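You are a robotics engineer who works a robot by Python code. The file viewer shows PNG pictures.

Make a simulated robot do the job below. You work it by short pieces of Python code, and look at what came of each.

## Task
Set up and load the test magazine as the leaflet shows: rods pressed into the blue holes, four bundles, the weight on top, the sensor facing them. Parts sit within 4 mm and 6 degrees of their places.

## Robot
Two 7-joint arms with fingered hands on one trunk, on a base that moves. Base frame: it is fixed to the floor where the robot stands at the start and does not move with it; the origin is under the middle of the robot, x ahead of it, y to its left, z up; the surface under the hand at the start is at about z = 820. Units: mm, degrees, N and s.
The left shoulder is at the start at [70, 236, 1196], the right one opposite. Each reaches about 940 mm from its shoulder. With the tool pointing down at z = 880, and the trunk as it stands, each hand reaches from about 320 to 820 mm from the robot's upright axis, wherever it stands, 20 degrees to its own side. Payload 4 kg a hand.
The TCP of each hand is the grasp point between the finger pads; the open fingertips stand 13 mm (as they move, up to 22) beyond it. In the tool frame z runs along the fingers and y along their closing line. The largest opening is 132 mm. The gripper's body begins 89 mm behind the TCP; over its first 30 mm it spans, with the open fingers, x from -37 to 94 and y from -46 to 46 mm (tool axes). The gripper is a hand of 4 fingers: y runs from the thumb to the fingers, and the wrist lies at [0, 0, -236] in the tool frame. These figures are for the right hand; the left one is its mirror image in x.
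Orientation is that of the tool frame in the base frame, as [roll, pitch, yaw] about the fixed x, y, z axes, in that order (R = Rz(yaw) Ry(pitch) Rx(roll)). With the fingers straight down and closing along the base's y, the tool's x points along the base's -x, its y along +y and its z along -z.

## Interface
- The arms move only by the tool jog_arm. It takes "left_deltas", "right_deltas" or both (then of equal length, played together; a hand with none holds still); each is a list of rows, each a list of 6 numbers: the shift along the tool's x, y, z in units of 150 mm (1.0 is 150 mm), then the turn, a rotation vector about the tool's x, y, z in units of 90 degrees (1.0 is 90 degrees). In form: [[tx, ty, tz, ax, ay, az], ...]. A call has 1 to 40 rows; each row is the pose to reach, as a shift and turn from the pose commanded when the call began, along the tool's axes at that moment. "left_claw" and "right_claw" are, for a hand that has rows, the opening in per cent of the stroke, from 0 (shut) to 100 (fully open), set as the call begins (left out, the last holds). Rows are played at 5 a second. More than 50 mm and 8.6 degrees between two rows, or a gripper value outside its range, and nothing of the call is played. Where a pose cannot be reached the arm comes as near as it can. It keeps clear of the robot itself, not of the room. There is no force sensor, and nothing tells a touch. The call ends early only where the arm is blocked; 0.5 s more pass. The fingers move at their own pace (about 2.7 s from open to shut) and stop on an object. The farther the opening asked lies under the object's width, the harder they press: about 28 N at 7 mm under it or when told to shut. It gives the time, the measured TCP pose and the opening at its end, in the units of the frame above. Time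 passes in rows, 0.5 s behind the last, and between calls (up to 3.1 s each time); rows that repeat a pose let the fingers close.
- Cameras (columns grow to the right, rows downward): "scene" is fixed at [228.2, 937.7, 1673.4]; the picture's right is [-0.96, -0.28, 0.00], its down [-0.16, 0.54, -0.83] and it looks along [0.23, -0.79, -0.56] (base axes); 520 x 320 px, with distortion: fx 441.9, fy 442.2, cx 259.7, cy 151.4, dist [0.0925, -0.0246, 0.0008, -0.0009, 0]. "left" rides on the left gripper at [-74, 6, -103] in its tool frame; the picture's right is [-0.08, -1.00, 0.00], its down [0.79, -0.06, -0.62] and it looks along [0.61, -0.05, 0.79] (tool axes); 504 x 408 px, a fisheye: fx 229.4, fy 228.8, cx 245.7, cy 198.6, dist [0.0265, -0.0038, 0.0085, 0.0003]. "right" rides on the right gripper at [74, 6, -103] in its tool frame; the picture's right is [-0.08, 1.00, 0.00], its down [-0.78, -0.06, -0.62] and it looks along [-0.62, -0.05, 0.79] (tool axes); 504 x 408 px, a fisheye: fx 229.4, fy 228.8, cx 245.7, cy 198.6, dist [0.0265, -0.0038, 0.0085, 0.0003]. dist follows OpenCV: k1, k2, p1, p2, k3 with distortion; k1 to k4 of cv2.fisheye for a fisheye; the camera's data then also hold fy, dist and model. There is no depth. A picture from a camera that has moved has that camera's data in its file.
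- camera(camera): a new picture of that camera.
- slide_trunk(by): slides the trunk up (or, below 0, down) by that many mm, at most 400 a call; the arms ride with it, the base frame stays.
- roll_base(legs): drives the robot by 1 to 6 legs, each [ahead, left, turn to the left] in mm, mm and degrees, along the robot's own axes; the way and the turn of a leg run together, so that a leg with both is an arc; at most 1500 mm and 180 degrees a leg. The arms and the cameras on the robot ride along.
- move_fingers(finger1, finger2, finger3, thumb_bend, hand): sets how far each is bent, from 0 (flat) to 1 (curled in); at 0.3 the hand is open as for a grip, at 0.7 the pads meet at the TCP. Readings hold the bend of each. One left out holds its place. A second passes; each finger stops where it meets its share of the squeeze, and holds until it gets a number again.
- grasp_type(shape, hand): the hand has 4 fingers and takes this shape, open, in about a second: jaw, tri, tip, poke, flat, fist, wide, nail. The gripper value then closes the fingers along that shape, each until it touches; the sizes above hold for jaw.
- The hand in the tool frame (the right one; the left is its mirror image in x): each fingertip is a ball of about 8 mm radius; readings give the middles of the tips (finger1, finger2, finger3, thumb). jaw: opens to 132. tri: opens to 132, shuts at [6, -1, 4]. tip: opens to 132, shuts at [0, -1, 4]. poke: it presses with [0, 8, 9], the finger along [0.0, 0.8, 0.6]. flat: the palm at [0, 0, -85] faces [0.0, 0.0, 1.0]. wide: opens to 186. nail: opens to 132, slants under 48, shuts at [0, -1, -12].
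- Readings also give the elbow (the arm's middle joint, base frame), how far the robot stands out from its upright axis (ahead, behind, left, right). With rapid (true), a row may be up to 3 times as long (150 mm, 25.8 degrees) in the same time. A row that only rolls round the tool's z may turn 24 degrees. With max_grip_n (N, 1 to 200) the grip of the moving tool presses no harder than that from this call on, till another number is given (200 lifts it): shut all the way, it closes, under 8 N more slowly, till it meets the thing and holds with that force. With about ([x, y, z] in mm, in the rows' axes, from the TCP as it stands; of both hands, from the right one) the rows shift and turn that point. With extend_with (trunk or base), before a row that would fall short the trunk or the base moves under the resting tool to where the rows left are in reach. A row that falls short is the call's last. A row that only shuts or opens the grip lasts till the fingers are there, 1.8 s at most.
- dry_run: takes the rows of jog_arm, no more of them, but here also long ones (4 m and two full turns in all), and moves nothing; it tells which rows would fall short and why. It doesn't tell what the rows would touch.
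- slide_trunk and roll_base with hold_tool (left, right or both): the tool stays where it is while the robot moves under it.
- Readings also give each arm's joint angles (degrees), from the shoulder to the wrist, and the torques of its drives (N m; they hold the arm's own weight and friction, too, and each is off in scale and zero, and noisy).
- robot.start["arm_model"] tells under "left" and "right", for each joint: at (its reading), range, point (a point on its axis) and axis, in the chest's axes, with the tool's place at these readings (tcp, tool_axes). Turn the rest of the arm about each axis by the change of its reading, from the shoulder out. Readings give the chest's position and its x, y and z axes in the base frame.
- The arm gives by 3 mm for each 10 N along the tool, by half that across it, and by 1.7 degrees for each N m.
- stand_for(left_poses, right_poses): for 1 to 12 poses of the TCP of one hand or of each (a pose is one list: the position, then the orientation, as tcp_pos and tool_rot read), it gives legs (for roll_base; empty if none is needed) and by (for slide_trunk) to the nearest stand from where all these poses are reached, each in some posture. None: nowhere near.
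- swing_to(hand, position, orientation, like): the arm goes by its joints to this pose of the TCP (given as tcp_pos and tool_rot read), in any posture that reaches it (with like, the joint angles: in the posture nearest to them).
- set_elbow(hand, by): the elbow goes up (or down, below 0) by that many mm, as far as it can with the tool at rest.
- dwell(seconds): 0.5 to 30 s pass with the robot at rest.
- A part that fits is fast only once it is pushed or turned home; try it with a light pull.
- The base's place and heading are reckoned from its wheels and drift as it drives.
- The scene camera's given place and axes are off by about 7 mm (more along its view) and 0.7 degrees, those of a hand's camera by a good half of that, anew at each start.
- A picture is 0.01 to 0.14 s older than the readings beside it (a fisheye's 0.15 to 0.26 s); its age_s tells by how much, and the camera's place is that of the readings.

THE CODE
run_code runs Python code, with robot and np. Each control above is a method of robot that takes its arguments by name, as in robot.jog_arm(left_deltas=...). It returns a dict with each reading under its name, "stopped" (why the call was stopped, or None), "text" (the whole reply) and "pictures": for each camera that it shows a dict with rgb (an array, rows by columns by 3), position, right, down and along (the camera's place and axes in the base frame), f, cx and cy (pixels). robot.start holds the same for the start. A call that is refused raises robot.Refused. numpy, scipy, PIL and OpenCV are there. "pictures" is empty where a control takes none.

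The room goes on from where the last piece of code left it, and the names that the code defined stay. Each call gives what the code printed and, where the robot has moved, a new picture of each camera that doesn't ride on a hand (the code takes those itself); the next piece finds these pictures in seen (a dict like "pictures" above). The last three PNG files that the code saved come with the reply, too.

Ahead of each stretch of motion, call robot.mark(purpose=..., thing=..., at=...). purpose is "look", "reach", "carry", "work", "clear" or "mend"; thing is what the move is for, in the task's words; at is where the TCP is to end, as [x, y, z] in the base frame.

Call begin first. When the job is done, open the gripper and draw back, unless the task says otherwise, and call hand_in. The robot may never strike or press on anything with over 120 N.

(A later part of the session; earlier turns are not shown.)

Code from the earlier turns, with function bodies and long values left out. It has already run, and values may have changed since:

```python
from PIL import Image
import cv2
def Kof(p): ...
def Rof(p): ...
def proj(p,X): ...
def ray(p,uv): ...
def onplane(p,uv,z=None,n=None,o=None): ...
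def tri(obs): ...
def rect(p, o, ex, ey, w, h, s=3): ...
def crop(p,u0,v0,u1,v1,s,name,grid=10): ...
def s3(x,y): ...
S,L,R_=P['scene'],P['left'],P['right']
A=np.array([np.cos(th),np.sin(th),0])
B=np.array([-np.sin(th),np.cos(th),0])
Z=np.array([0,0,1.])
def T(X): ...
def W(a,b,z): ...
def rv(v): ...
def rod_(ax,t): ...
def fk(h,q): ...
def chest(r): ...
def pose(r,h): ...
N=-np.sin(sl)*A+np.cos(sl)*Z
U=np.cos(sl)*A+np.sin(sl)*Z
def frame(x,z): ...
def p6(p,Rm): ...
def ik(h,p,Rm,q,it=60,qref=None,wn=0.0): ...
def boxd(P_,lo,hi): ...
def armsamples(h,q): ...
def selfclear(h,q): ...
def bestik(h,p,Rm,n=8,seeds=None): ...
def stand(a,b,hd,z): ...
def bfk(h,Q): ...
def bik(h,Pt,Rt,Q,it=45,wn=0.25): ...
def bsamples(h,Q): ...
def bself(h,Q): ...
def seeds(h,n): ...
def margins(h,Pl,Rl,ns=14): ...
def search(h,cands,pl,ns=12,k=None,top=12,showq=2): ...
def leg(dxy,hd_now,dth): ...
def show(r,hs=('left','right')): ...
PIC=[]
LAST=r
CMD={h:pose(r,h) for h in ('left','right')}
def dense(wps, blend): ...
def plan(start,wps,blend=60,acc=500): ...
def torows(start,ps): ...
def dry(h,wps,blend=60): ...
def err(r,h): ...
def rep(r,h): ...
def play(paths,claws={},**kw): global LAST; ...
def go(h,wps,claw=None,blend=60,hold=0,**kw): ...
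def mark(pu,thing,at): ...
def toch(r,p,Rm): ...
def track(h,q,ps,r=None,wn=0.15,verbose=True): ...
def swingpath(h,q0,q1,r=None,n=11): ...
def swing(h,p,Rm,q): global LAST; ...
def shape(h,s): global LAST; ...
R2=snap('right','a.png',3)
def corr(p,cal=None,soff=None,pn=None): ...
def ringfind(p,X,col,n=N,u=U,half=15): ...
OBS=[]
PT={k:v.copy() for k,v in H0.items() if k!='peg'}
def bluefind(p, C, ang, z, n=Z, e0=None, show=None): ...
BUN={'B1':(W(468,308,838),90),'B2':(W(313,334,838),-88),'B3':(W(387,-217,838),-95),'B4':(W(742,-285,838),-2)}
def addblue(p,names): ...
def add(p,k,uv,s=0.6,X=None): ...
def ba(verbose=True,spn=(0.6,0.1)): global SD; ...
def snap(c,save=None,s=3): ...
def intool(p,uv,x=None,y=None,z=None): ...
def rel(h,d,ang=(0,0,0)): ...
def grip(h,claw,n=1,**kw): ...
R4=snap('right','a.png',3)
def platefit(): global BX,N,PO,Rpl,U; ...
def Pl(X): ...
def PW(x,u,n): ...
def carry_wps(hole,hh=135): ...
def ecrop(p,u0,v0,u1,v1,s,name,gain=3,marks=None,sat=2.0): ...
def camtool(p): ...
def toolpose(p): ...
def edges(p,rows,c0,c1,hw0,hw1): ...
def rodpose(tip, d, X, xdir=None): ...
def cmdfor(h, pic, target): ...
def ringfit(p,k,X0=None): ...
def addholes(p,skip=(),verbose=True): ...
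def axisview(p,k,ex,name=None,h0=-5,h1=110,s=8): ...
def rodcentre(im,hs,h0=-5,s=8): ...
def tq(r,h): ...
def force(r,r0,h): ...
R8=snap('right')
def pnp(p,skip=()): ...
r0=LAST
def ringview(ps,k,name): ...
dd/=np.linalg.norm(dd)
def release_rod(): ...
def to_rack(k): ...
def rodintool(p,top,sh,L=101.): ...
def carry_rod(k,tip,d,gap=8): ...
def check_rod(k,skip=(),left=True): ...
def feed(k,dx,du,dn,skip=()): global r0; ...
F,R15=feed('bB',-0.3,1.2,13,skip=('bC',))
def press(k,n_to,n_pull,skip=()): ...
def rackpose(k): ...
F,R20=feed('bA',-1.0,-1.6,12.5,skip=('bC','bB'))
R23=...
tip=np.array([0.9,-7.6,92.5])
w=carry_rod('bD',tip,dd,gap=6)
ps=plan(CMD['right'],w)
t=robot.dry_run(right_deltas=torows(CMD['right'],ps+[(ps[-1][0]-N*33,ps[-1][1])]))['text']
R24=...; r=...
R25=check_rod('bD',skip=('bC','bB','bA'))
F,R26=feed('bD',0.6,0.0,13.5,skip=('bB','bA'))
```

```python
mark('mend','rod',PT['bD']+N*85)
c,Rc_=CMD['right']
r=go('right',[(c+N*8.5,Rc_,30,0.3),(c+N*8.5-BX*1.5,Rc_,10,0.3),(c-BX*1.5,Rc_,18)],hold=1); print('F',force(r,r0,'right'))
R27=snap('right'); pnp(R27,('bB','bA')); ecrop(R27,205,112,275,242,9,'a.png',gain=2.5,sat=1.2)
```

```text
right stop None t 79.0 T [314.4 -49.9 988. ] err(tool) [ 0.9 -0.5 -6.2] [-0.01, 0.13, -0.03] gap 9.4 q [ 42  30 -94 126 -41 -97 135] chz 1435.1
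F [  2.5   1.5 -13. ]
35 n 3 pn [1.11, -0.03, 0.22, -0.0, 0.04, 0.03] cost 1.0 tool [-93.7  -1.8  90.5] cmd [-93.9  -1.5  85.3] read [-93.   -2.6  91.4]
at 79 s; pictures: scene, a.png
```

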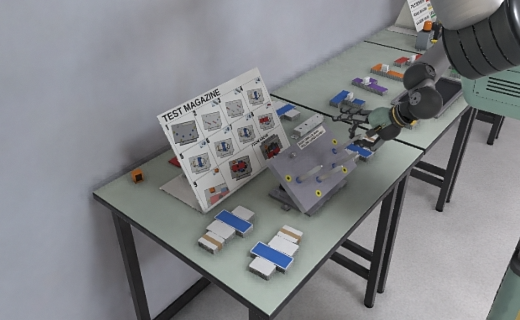

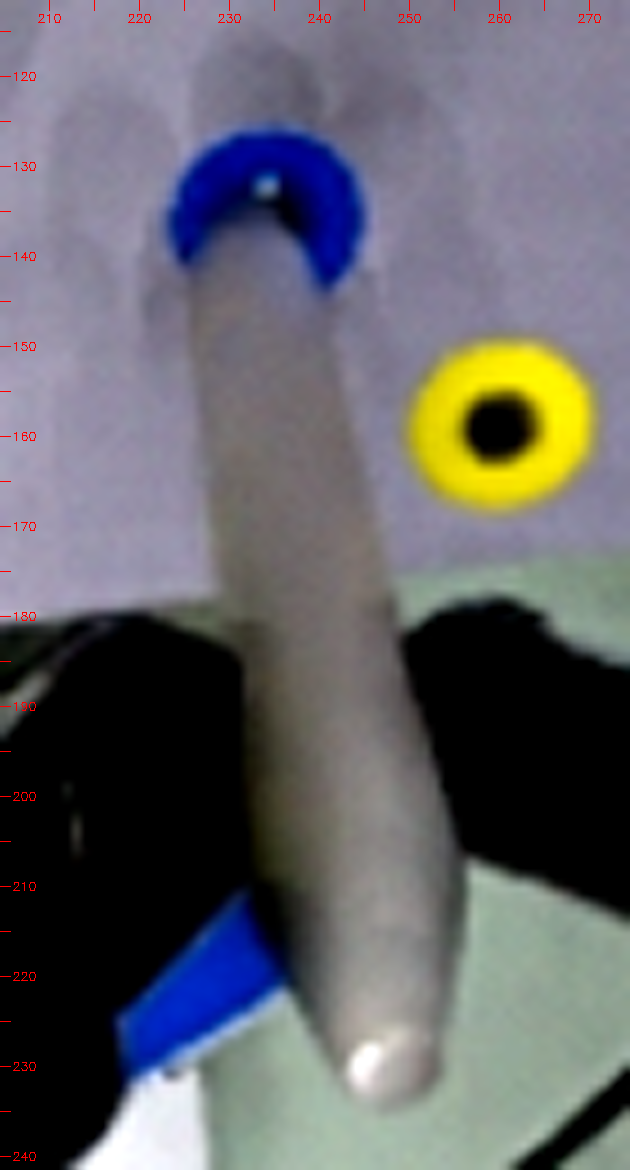

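```python
for p in (R26,R27,R20,R15,R8):
    k={R20['id']:'bA',R15['id']:'bB',R8['id']:'bC'}.get(p['id'],'bD')
    print(p['id'],k,np.array(rodcentre(axisview(p,k,U),[18,25,32,39,60,67,74]),float).T.tolist()[1:],Pl(toolpose(p)[0]))
a=np.hstack([rect(corr(p),PT[k]+BX*14-U*14,U,-BX,28,36,11) for p,k in ((R8,'bC'),(R15,'bB'),(R20,'bA'),(R26,'bD'),(R27,'bD'))]).astype(float)
a=np.clip((a-60)*2.5+90,0,255).astype(np.uint8); a[154]=(255,0,0); a[:,154::308]=(255,0,0); Image.fromarray(a).save('c.png')
R28=check_rod('bD',skip=('bB','bA'))
```

```text
34 bD [[-1.12, -0.69, -1.12, 1.44, 1.19, -1.44, -0.56], [11.6, 12.5, 12.4, 17.0, 17.5, 12.2, 13.2]] [-92.2  -1.1  90.4]
35 bD [[-1.75, -2.06, -2.56, 0.75, 0.31, -2.19, -2.75], [13.6, 13.2, 12.2, 18.4, 17.2, 12.0, 13.1]] [-93.7  -1.8  90.5]
26 bA [[0.62, -1.62, 0.38, 0.25, 0.88, 0.56, 2.12], [11.4, 16.1, 12.4, 12.1, 11.6, 11.0, 15.6]] [90.7 -1.4 89.2]
20 bB [[-0.69, -0.25, 0.06, -1.5, 0.88, -2.5, 1.44], [18.5, 11.4, 11.8, 8.1, 12.1, 12.9, 10.0]] [ 30.2 -34.4  88. ]
12 bC [[0.31, 1.06, 1.62, -0.69, -0.56, -0.56, -1.38], [14.5, 15.5, 16.6, 12.0, 12.0, 12.2, 13.4]] [-54.6 -36.9  91.5]
36 n 3 pn [1.1, -0.02, 0.18, -0.01, 0.04, 0.03] cost 1.0 tool [-93.7  -1.8  90.6] cmd [-93.9  -1.5  85.3] read [-93.   -2.6  91.4]
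u [[25.0, 32.0, 39.0, 46.0, 53.0, 60.0, 67.0, 74.0], [-2.12, -2.56, 0.69, -0.12, -0.19, 0.38, -2.31, -2.75], [13.4, 12.5, 18.5, 17.1, 16.2, 17.6, 12.0, 13.1]]
x [[25.0, 32.0, 39.0, 46.0, 53.0, 60.0, 67.0, 74.0], [-1.31, 1.25, -1.75, -0.5, 1.56, 0.69, 2.12, -1.12], [17.2, 10.9, 13.9, 10.6, 11.8, 12.2, 13.9, 13.1]]
at 79 s; pictures: c.png, b.png, a.png
```

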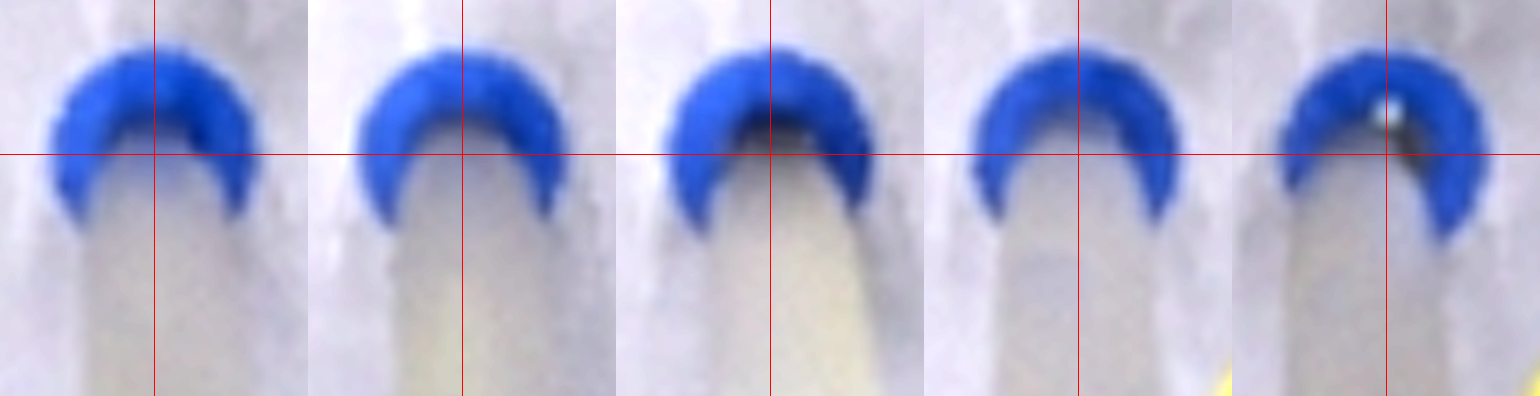

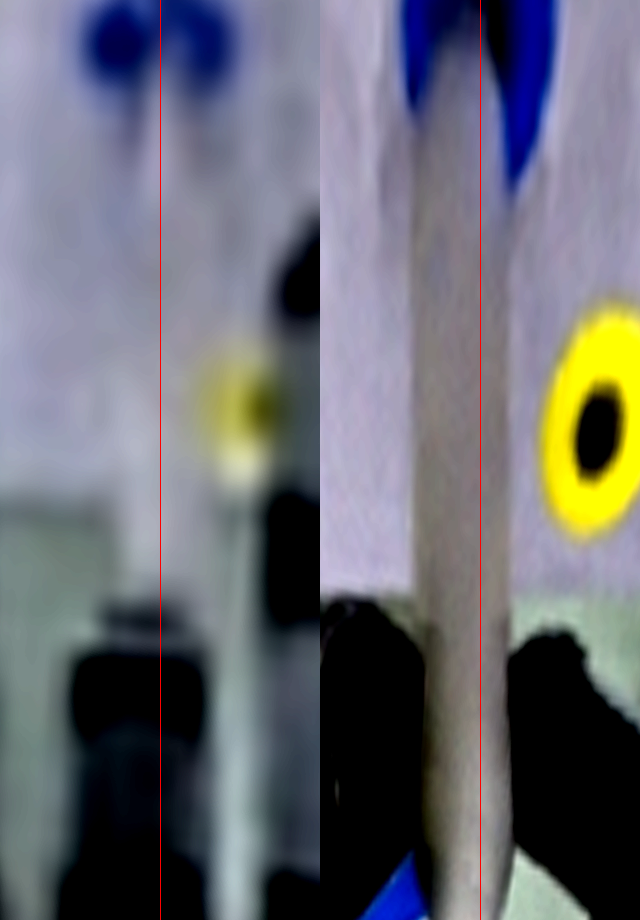

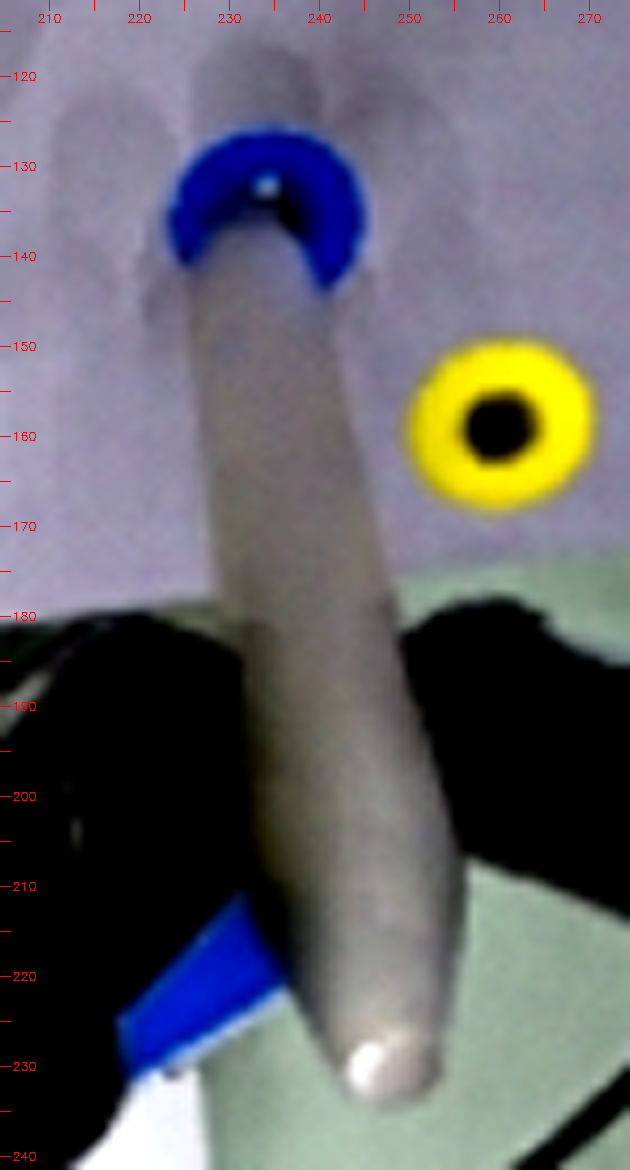

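```python
c,Rc_=CMD['right']
r=go('right',[(c+N*8,Rc_,30,0.5),(c+N*8-BX*0.3+U*2.0,Rc_,10)])
R29=check_rod('bD',skip=('bB','bA'))
def ringrow(l,name):
    a=np.hstack([rect(corr(p),PT[k]+BX*14-U*14,U,-BX,28,36,11) for p,k in l]).astype(float)
    a=np.clip((a-60)*2.5+90,0,255).astype(np.uint8); a[154]=(255,0,0); a[:,154::308]=(255,0,0); Image.fromarray(a).save(name)
ringrow(((R8,'bC'),(R15,'bB'),(R20,'bA'),(R26,'bD'),(R29,'bD')),'c.png')
```

```text
right stop None t 81.0 T [315.5 -51.8 992.4] err(tool) [-0.7  0.7 -0.7] [0.09, 0.13, -0.18] gap 9.3 q [ 42  31 -93 127 -41 -98 134] chz 1435.1
38 n 3 pn [0.57, -0.59, -0.04, 0.02, 0.01, 0.04] cost 0.7 tool [-94.    0.8  93.3] cmd [-94.2   0.5  93.3] read [-94.9   1.1  94.1]
u [[25.0, 32.0, 39.0, 46.0, 53.0, 60.0, 67.0, 74.0], [-0.56, -0.94, 1.38, 1.25, 1.06, 1.69, -0.06, -1.25], [14.8, 14.2, 17.1, 16.1, 15.2, 16.2, 12.2, 14.9]]
x [[25.0, 32.0, 39.0, 46.0, 53.0, 60.0, 67.0, 74.0], [-0.12, -1.75, 1.44, 3.56, 2.44, 0.44, 2.0, -1.75], [15.6, 10.6, 17.0, 12.8, 10.0, 12.5, 15.9, 10.4]]
at 81 s; pictures: scene, b.png, a.png, c.png
```

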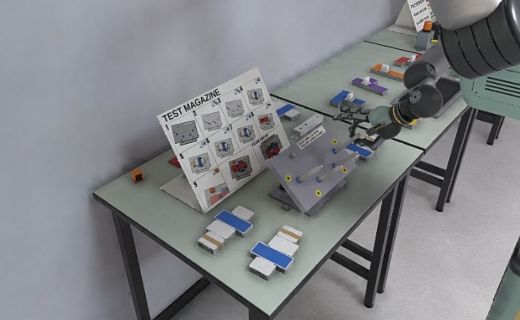

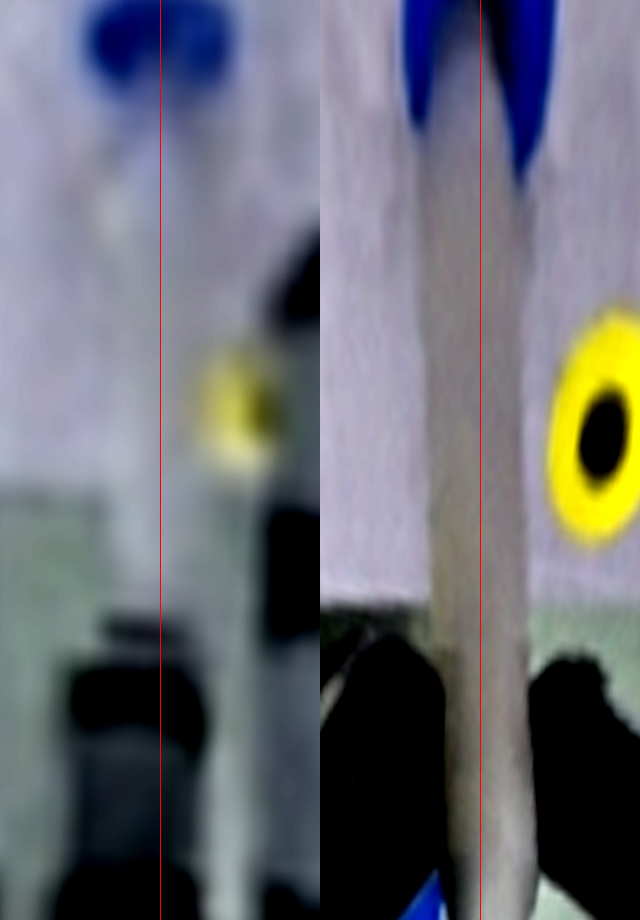

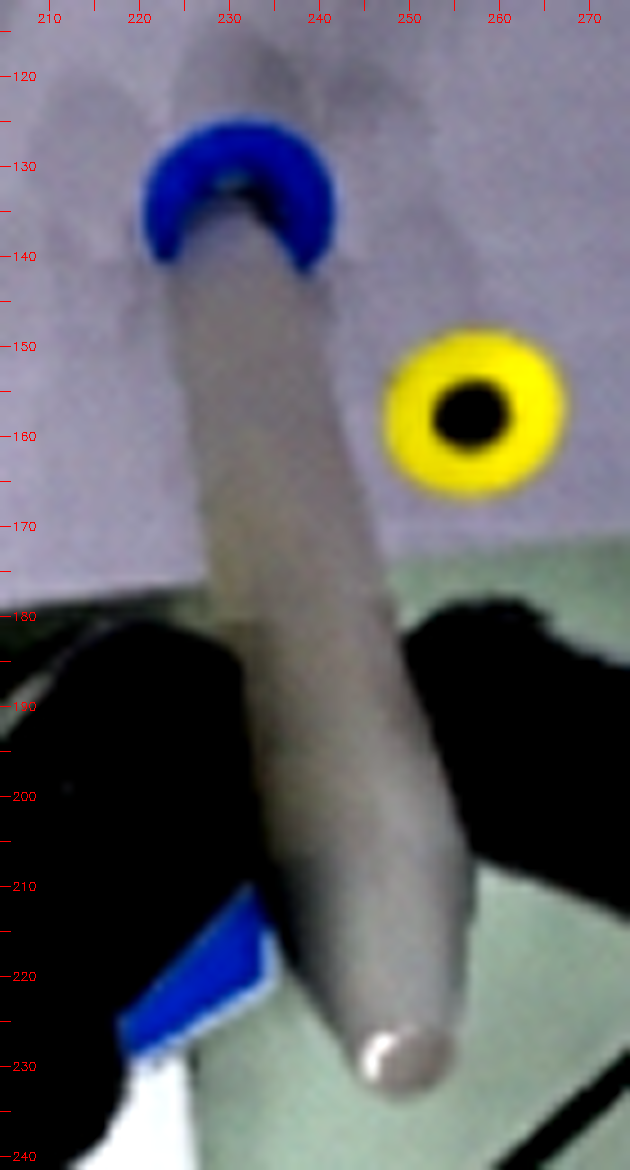

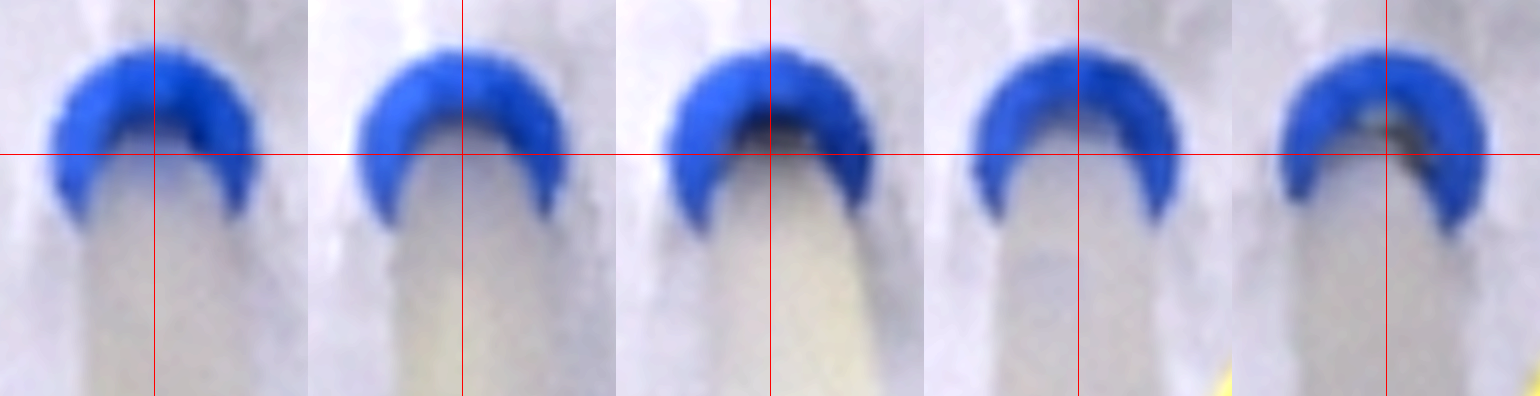

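```python
c,Rc_=CMD['right']; c=c+U*1.3-BX*0.2
r=go('right',[(c,Rc_,6,0.2),(c-N*8,Rc_,15)],hold=1); print('F',force(r,r0,'right'))
R30=snap('right'); pnp(R30,('bB','bA')); ecrop(R30,205,112,275,242,9,'a.png',gain=2.5,sat=1.2)
ringrow(((R8,'bC'),(R15,'bB'),(R20,'bA'),(R26,'bD'),(R30,'bD')),'c.png')
```

```text
right stop None t 82.7 T [320.  -51.3 986.2] err(tool) [ 0.  -1.1 -1.3] [0.09, 0.13, -0.18] gap 10.1 q [ 43  30 -94 125 -41 -97 135] chz 1435.2
F [ 0.4  1.1 -4.9]
40 n 3 pn [0.04, -0.93, 0.26, 0.05, -0.0, 0.01] cost 0.7 tool [-93.4   1.7  86.3] cmd [-94.4   1.8  85.3] read [-94.4   0.5  86.4]
at 83 s; pictures: scene, a.png, c.png
```

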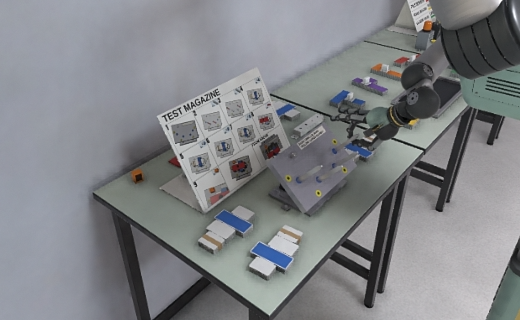

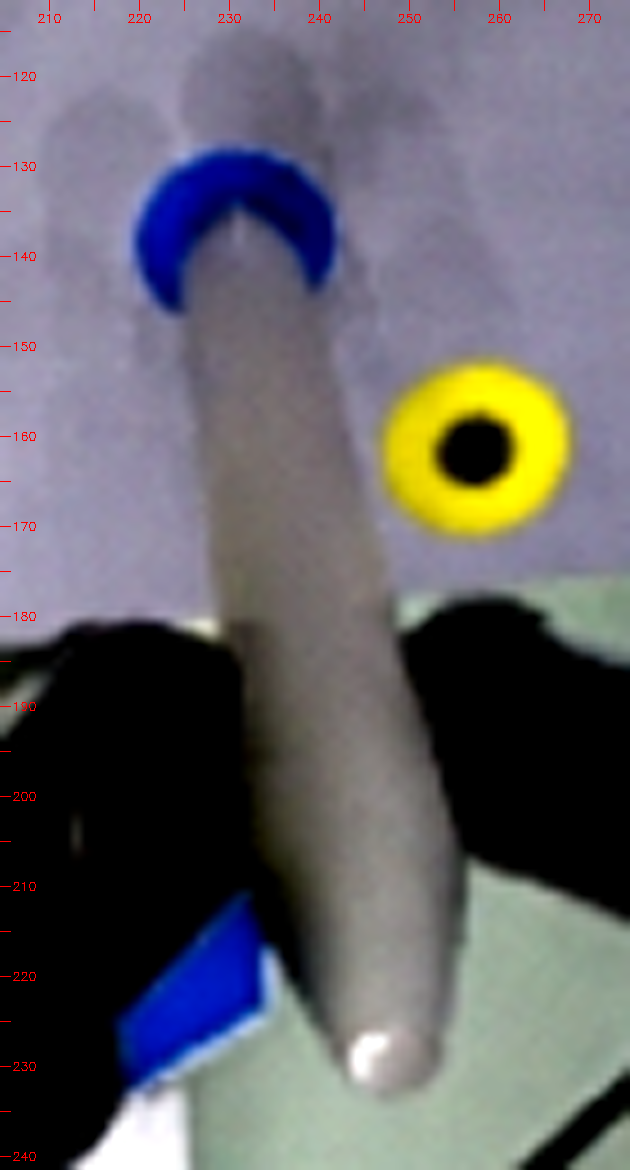

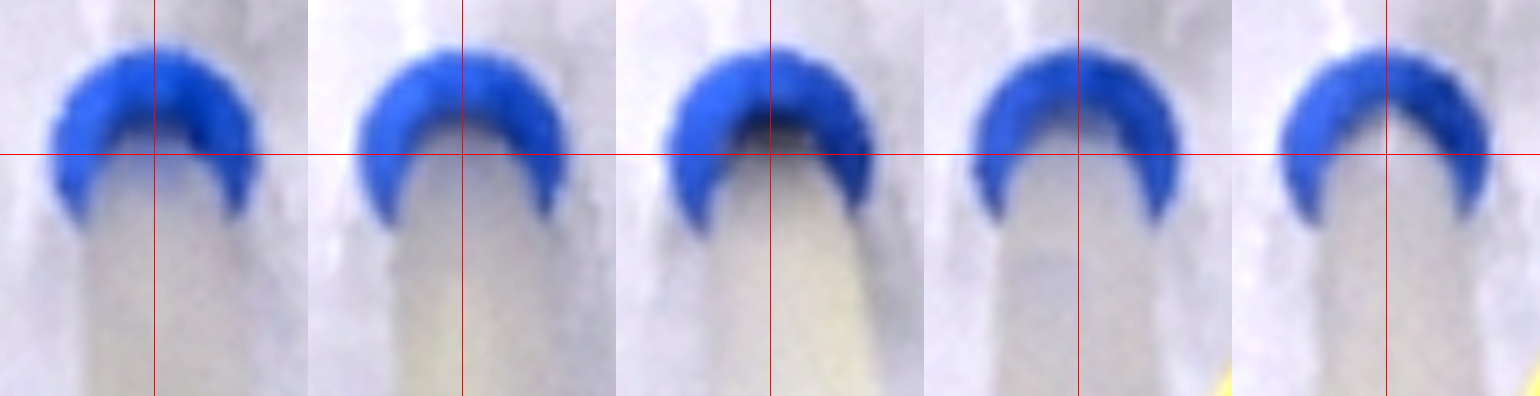

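```python
mark('work','rod',PT['bD']+N*76)
c,Rc_=CMD['right']; r=go('right',[(c-N*17+BX*0.8-U*1.0,Rc_,20)],hold=1); print('F',force(r,r0,'right'))
R31=snap('right'); pnp(R31,('bB','bA'))
c,Rc_=CMD['right']; r=go('right',[(c+N*12.3,Rc_,30)]); print('F',force(r,r0,'right'))
R32=snap('right'); pnp(R32,('bB','bA')); ringview([R31,R32],'bD','b.png'); ecrop(R32,205,112,275,242,9,'a.png',gain=2.5,sat=1.2)
```

```text
right stop None t 84.6 T [326.4 -50.6 976.4] err(tool) [ 0.  -1.  -6.6] [0.09, 0.27, -0.03] gap 10.8 q [ 45  29 -97 123 -42 -94 138] chz 1433.9
F [  3.5   2.2 -18. ]
41 n 3 pn [-0.65, 0.65, -0.3, -0.03, -0.03, 0.0] cost 0.7 tool [-93.9  -0.3  74.5] cmd [-93.6   0.8  68.3] read [-93.6  -0.8  74.8]
right stop None t 85.9 T [325.9 -51.6 979.1] err(tool) [-1.  -0.6  3.3] [0.28, -0.08, -0.11] gap 9.3 q [ 44  30 -95 124 -41 -96 137] chz 1432.4
F [3.5 2.1 4.8]
42 n 3 pn [-0.1, -1.15, 0.53, 0.05, -0.02, 0.01] cost 1.2 tool [-94.3   1.5  76. ] cmd [-93.6   0.8  80.6] read [-94.6   0.5  77.2]
at 86 s; pictures: scene, b.png, a.png
```

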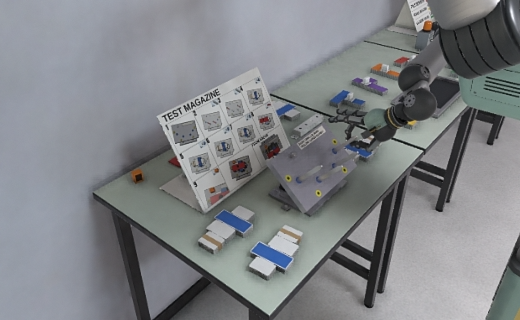

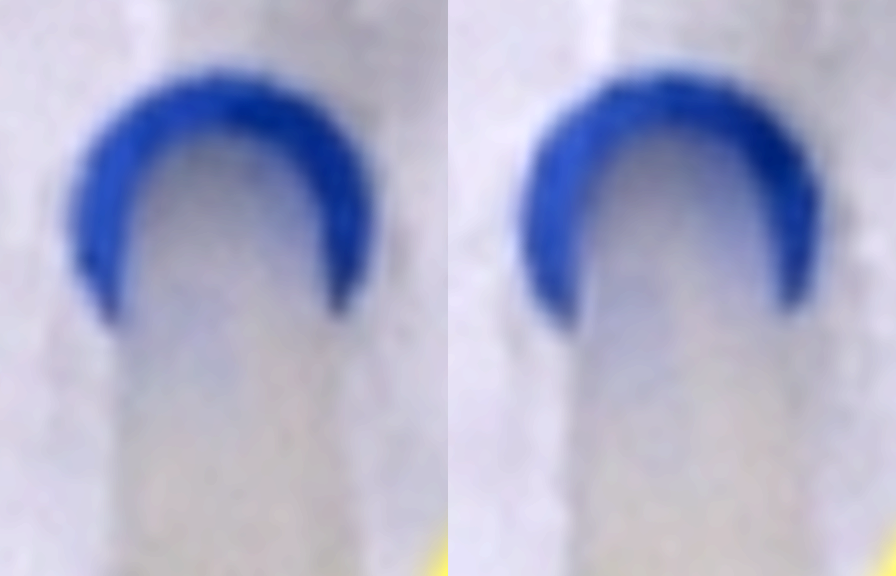

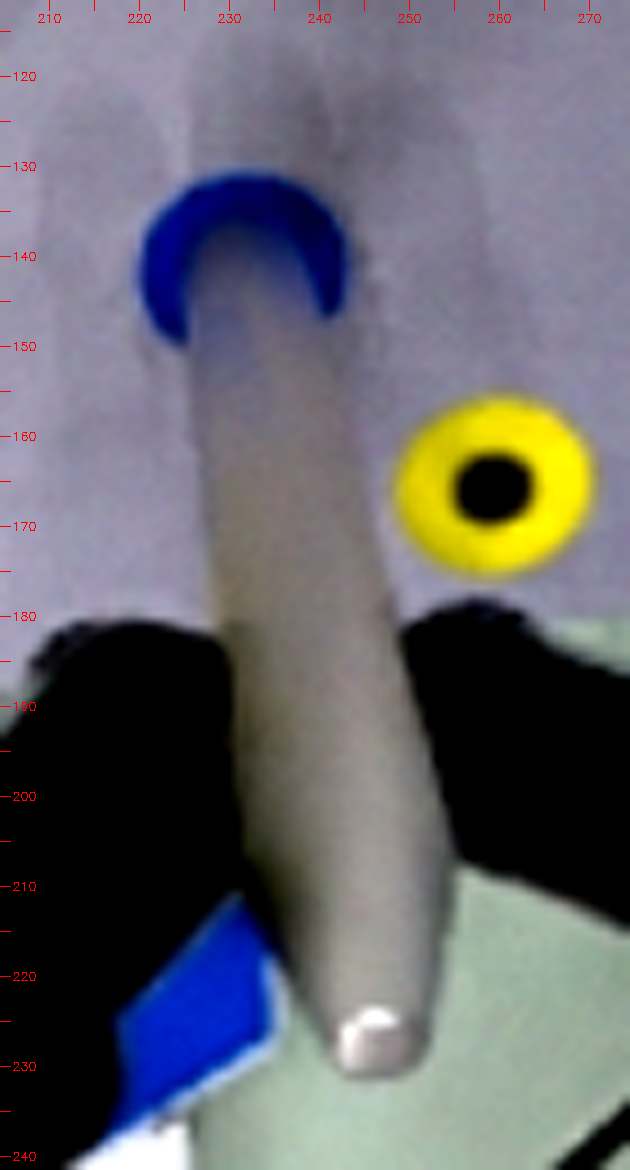

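```python
OBS[:]=[o for o in OBS if not(PIC[o[0]]['cam']=='left' and o[0]>11) and not(o[0] in (16,) and o[1][0]=='B')]
ba(); platefit()
def bframe(k):
    X=np.array([PT[f'{k}_{i}'] for i in range(4)]); c=X.mean(0)
    ey=(X[2]+X[3]-X[0]-X[1]); ey[2]=0; ey/=np.linalg.norm(ey); ex=np.cross(ey,Z)
    return c,ex,ey
for k in BUN:
    c,ex,ey=bframe(k); print(k,T(c),'ang',np.degrees(np.arctan2(ex@B,ex@A)).round(1),[SD[f'{k}_0']])
def bview(p,k,name=None,s=5,c=None,ex=None,n=Z,grid=True):
    if c is None: c,ex,ey=bframe(k)
    ey=np.cross(n,ex)
    # brown end to the left, up-slope side to the top
    im=rect(corr(p),c+ex*125-ey*65,-ex,ey,205,130,s).copy()
    if grid:
        for x in range(120,-80,-10):
            u=int((125-x)*s); cv2.line(im,(u,0),(u,8),(255,0,0),1); cv2.line(im,(u,65*s-3),(u,65*s+3),(255,0,0),1)
            if x%20==0: cv2.putText(im,str(x),(u-10,20),0,0.4,(255,0,0),1)
        for y in range(60,-61,-10):
            v=int((65-y)*s); cv2.line(im,(0,v),(8,v),(255,0,0),1); cv2.putText(im,str(y),(10,v+4),0,0.4,(255,0,0),1)
    if name: Image.fromarray(im).save(name)
    return im
Image.fromarray(np.vstack([bview(R2,'B3'),bview(R_,'B3')])).save('a.png')
Image.fromarray(np.vstack([bview(R2,'B4'),bview(L,'B1')])).save('b.png')
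Image.fromarray(np.vstack([bview(R4,'B3'),bview(L,'B2')])).save('c.png')
```

```text
scene [0.43, 1.57, 13.54, 0.12, -0.03, 0.31] [3.58, 3.51, 3.97, 0.16, 0.16, 0.18]
left [1.64, 0.54, -1.76, -0.04, 0.38, -0.05] [1.32, 1.56, 1.09, 0.15, 0.14, 0.11]
right [0.82, -4.55, 2.32, 0.73, 0.65, 0.44] [0.64, 0.79, 1.21, 0.08, 0.07, 0.09]
stands {0: [2.39, -1.98, 0.15]}
rms {0: 0.36, 1: 0.33, 2: 0.37, 3: 0.46, 4: 0.6, 5: 0.26, 6: 0.31, 7: 0.29, 9: 0.28, 10: 0.44, 11: 0.36, 12: 0.21, 13: 0.18, 14: 0.28, 15: 0.34, 16: 0.21, 18: 0.52, 20: 0.11, 21: 0.28, 22: 0.32, 23: 0.33, 24: 0.25, 26: 0.27, 27: 0.23, 28: 0.34, 29: 0.18, 30: 0.72, 32: 0.67, 34: 0.25, 35: 0.27, 36: 0.27, 38: 0.28, 40: 0.28, 41: 0.27, 42: 0.43}
bad []
N [-0.6434, 0.0031, 0.7655] slope 40.04 BX [0.0085, 1.0, 0.003] PO [376.6  42.5 919.2]
{'yA': [117.63, 21.84, -0.04], 'bA': [91.95, -0.07, -0.03], 'yB': [61.87, -61.79, 0.12], 'bB': [30.04, -34.11, 0.02], 'bC': [-53.79, -34.21, -0.06], 'yC': [-77.82, -62.03, -0.07], 'bD': [-91.95, 0.07, -0.03], 'yD': [-117.6, 22.05, 0.1]}
B1 [469.8 303.1 837.3] ang 92.5 [array([1.2, 1.4, 1.9])]
B2 [314.7 333.9 837.5] ang -85.1 [array([1.4, 1.7, 1.6])]
B3 [ 382.  -216.   835.8] ang -96.2 [array([0.9, 1. , 1.2])]
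B4 [ 737.5 -286.9  836.1] ang -4.5 [array([1.3, 1.6, 2.4])]
at 86 s; pictures: a.png, b.png, c.png
```

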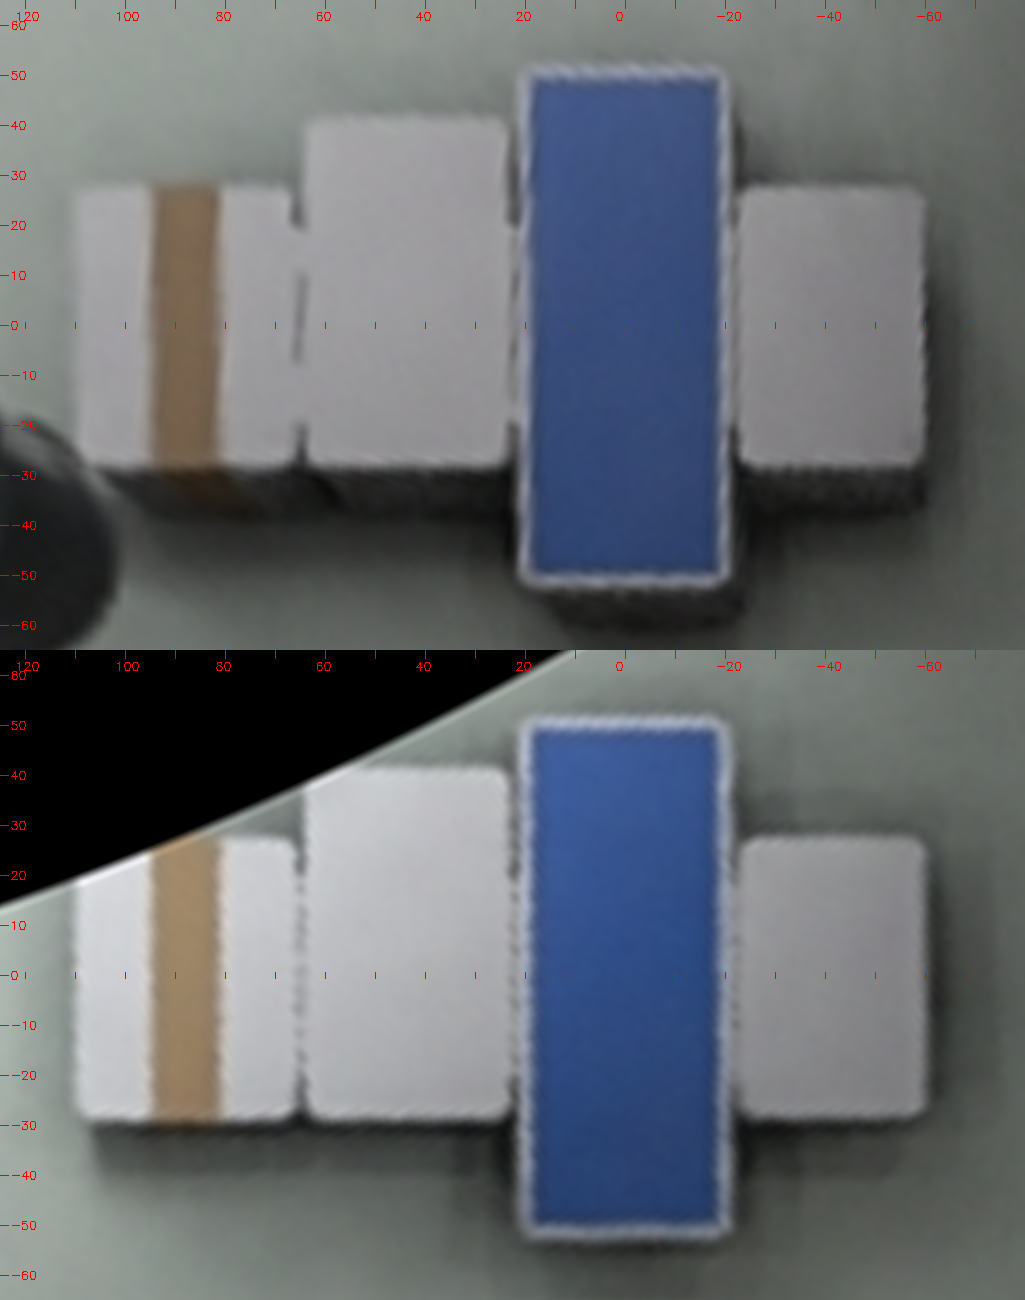

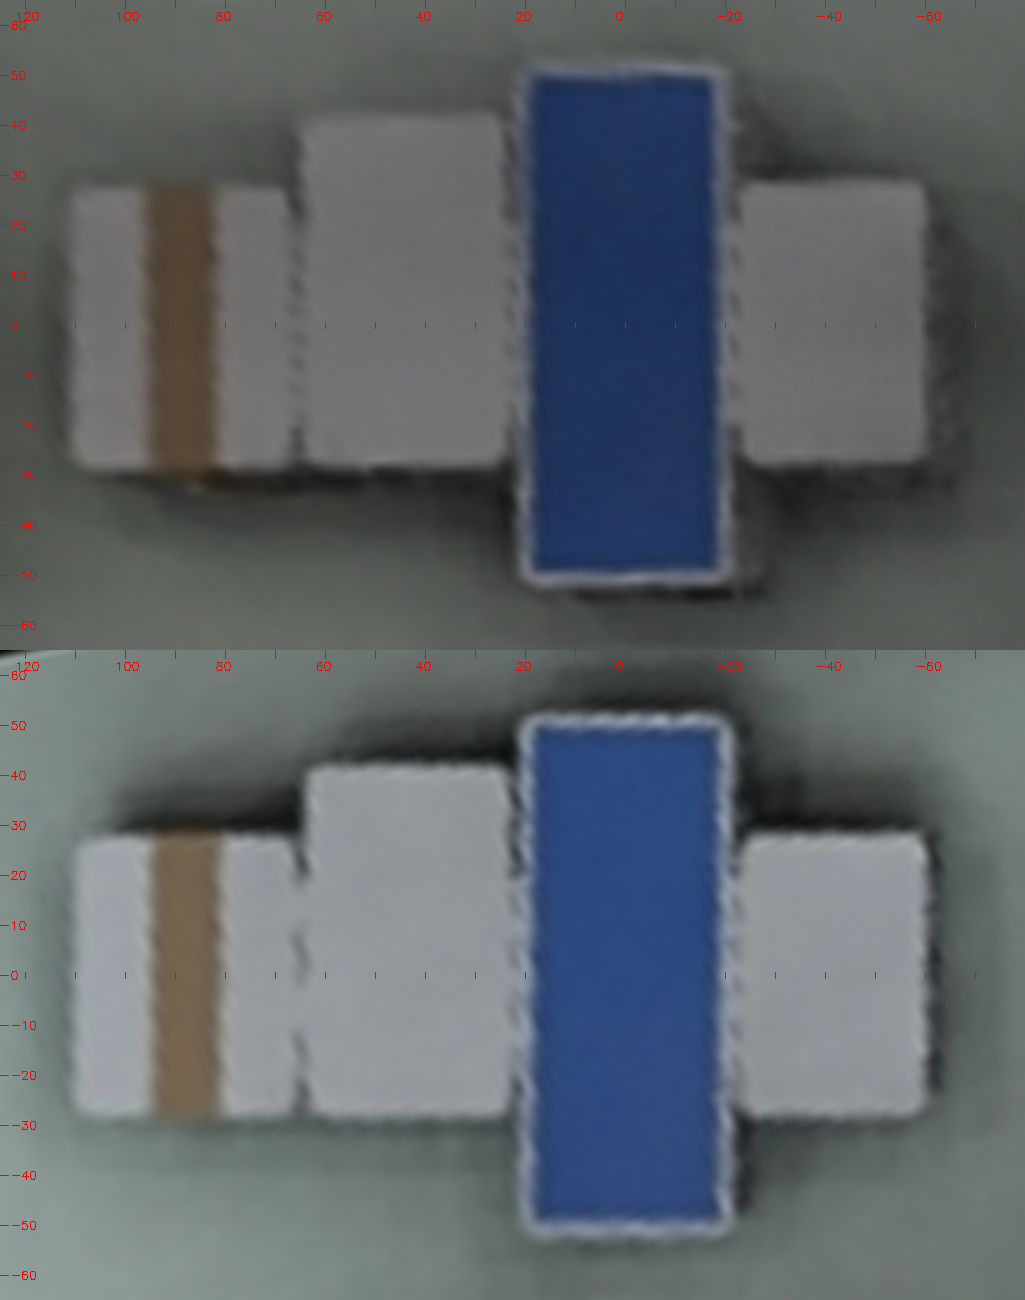

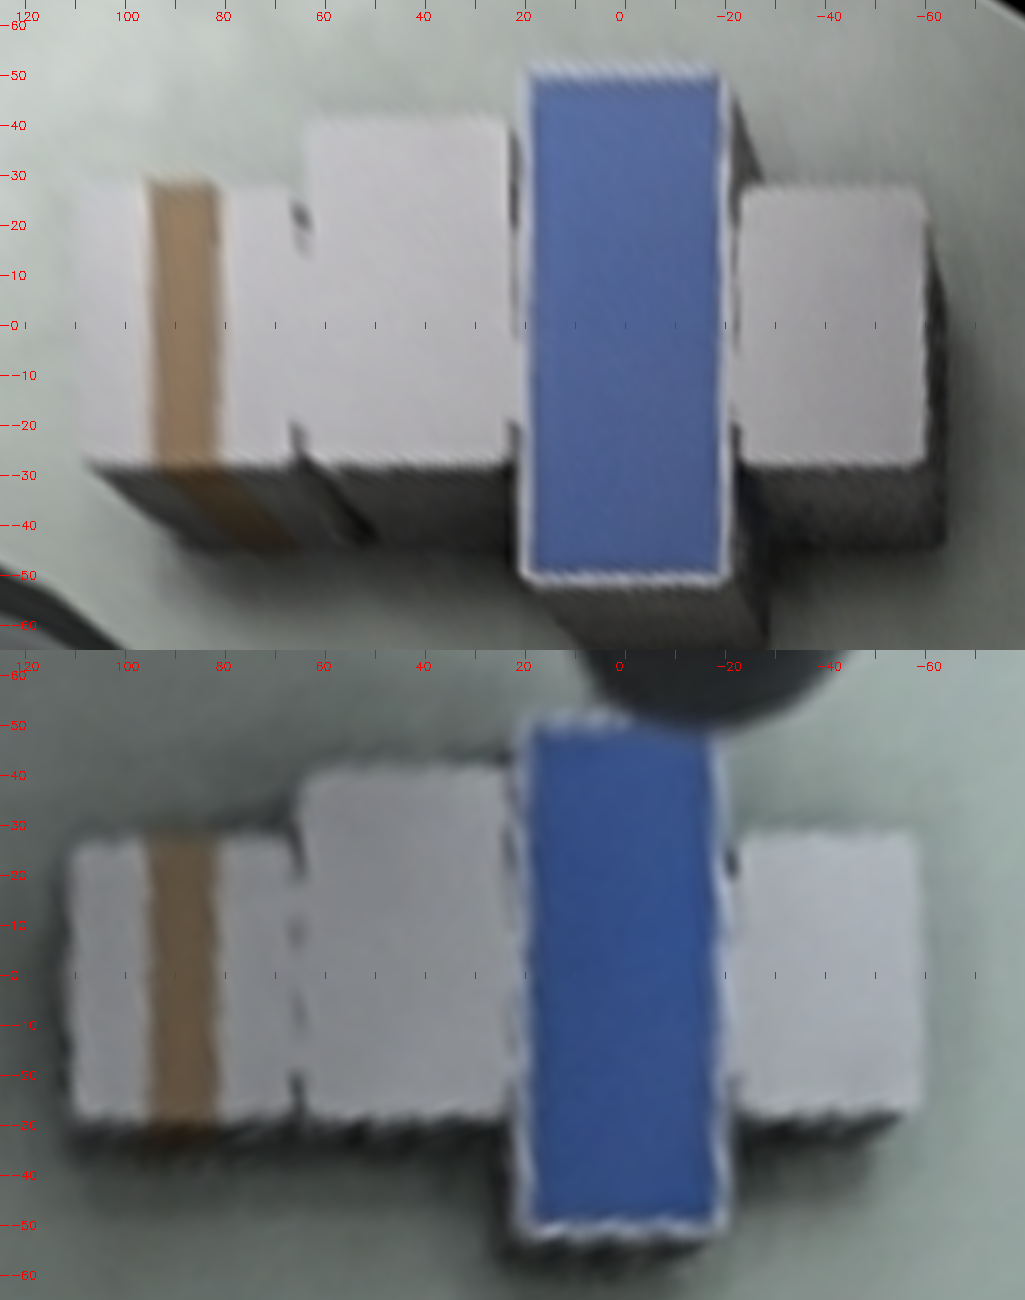

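```python
def yawR(deg,z=-Z): return frame(np.cos(np.radians(deg))*A+np.sin(np.radians(deg))*B,z)
def bgrasp(k,zt):
    c,ex,ey=bframe(k); g=c+ex*11; g[2]=zt; return g,frame(ex,-Z)
g,Rg=bgrasp('B3',895); c,Rc_=CMD['right']
w=[(c+N*52,Rc_,150,20),(W(330,-170,1050),yawR(150,-Z+0.35*A),240,80),(W(375,-222,960),yawR(235),240,70),(g,Rg,200)]
dry('right',w+[(g-Z*58,Rg)])
ps=plan(CMD['right'],w); print(len(ps)); _=track('right',LAST['right_joint angles'],ps)
```

```text
29 every row is in reach
right fingertips at the last pose, as now bent (base frame): [[182.0, -340.0, 833.0], [256.0, -354.0, 833.0], [199.0, -296.0, 836.0], [273.0, -364.0, 835.0]]
27
[[  44   31  -96  126  -37  -98  133    0  125]
 [  37   34  -89  135  -32 -101  117    0   82]
 [  23   43  -71  139  -20  -91   79    0   89]
 [  -1   36  -45  141    4  -90   18    0   89]
 [  -7   24  -32  140   16  -99  -22    0   94]
 [  -6   18  -25  137   19 -106  -49    0  106]
 [  -6   13  -19  133   21 -108  -75    0  120]
 [  -5    8  -14  128   21 -110  -97    0  127]
 [  -4    4   -9  123   17 -111 -115    0  114]
 [  -1    1   -5  118   10 -112 -128    0  104]
 [   0   -1    0  113    0 -112 -139    0   97]
 [   0   -4    4  108  -14 -109 -145    0   84]
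 [   1   -7   10  103  -30 -105 -148    0   75]
 [   2   -9   15  100  -43 -104 -146    0   75]]
[   2   -9   15  100  -43 -104 -146    0   75]
at 86 s; pictures: scene
```

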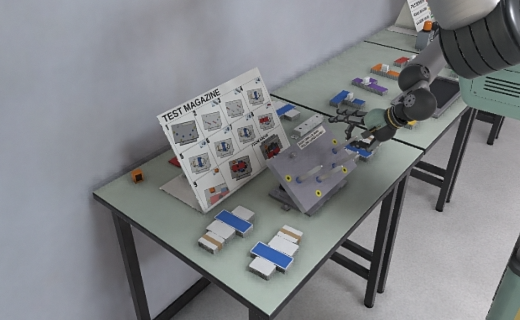

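```python
def handpts(h,gap=132):
    sg=1 if h=='right' else -1; g=gap/2+8; P_=[];r_=[]
    def seg(a,b,r,n=4):
        for s in np.linspace(0,1,n): P_.append(np.array(a)+(np.array(b)-np.array(a))*s); r_.append(r)
    for x in (-23,0,23):
        seg((x,g,5),(x,0.5*g+33,-19),9); seg((x,0.5*g+33,-19),(x,0.25*g+42,-48),10); seg((x,0.25*g+42,-48),(x,35,-90),11)
    seg((0,-g,5),(0,-0.55*g-27,-18),10); seg((0,-0.55*g-27,-18),(0,-55,-48),12); seg((0,-55,-48),(0,-32,-90),13)
    seg((0,0,-128),(0,0,-135),44,2); seg((0,0,-170),(0,0,-236),42,3); seg((45*sg,6,-112),(80*sg,6,-106),17,3)
    return np.array(P_),np.array(r_,float)
def bundlepts(off=(-11,0,0.5)):
    # in tool frame: x to the brown end, y up-slope, z down
    P_=[]
    for x0,x1,y0,y1 in [(66,110,-28,28),(23,64,-28,42),(-21,21,-52,52),(-60,-23,-28,28)]:
        for z in (0,16):
            for s in np.linspace(0,1,9): P_+=[(x0+(x1-x0)*s,y0,z),(x0+(x1-x0)*s,y1,z),(x0,y0+(y1-y0)*s,z),(x1,y0+(y1-y0)*s,z)]
    return np.array(P_)+off
LEAF=dict(a=566.,b0=-98.,b1=323.)
def obst(X):
    q=Pl(X); t=T(X); d={}
    d['plate']=boxd(q,np.array([-140,-85,-25]),np.array([140,105,0]))
    rr=[]
    for k in ('bA','bB','bC','bD'):
        h=Pl(PT[k]); n=np.clip(q[...,2],0,101); rad=np.interp(n,[0,83,101],[6,6,2.5]); rr.append(np.hypot(np.maximum(np.hypot(q[...,0]-h[0],q[...,1]-h[1])-rad,0),q[...,2]-n))
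    d['rods']=np.min(rr,0)
    la=(t[...,0]-LEAF['a']); lz=t[...,2]-820; s=la*0.5+lz*0.866; m=-la*0.866+lz*0.5
    d['leaf']=boxd(np.stack([s,m,t[...,1]],-1),np.array([0,-4,LEAF['b0']]),np.array([310,0,LEAF['b1']]))
    d['table']=t[...,2]-820; d['wall']=890-t[...,0]
    return d
def clear(h,ps,gap=132,extra=None,upto=None):
    P_,r_=handpts(h,gap); out={}
    for nm,(Pp,rp) in {'hand':(P_,r_),'load':(extra,0)}.items():
        if Pp is None: continue
        X=np.array([Pp@Rm.T+p for p,Rm in ps[:upto]]); d=obst(X)
        out[nm]={k:(int((v-rp).min()),int((v-rp).min(1).argmin())) for k,v in d.items()}
    print(len(ps),out); return out
o=clear('right',ps)
if min(v[0] for v in o['hand'].values())>5:
    mark('clear','rod',c+N*52)
    r=shape('right','jaw')
    mark('reach','bundle',g-Z*58)
    r=go('right',w,claw=92); print(r['right_fingertips'])
    R33=snap('right','a.png',2); addblue(R33,['B3']); bview(R33,'B3','b.png')
```

```text
27 {'hand': {'plate': (67, 17), 'rods': (37, 0), 'leaf': (179, 26), 'table': (60, 26), 'wall': (425, 26)}}
right stop None t 86.8 T [323.2 -50.4 981.8] err(tool) [ 0.1 -0.6 -0.5] [0.29, 0.06, -0.11] gap 131.6 q [ 44  30 -95 124 -41 -96 136] chz 1434.7
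[[23.0, 74.2, 5.2], [0.1, 63.8, 8.2], [-23.0, 73.6, 7.0], [0.0, -70.3, 5.3]] [0.3, 0.36, 0.28, 0.31]
right stop None t 92.6 T [ 380.4 -227.4  893.7] err(tool) [0.5 0.3 1.3] [-0.1, -0.2, -0.01] gap 121.3 q [   0   -5    7  101  -23 -102 -158] chz 1434.6
[[23.5, 69.6, 5.6], [-0.4, 68.1, 4.8], [-23.2, 68.3, 5.3], [0.0, -70.8, 3.6]]
43 B3 [ 377.9 -219.5  838. ] 36.6 96.4 0.99
at 93 s; pictures: scene, a.png, b.png
```

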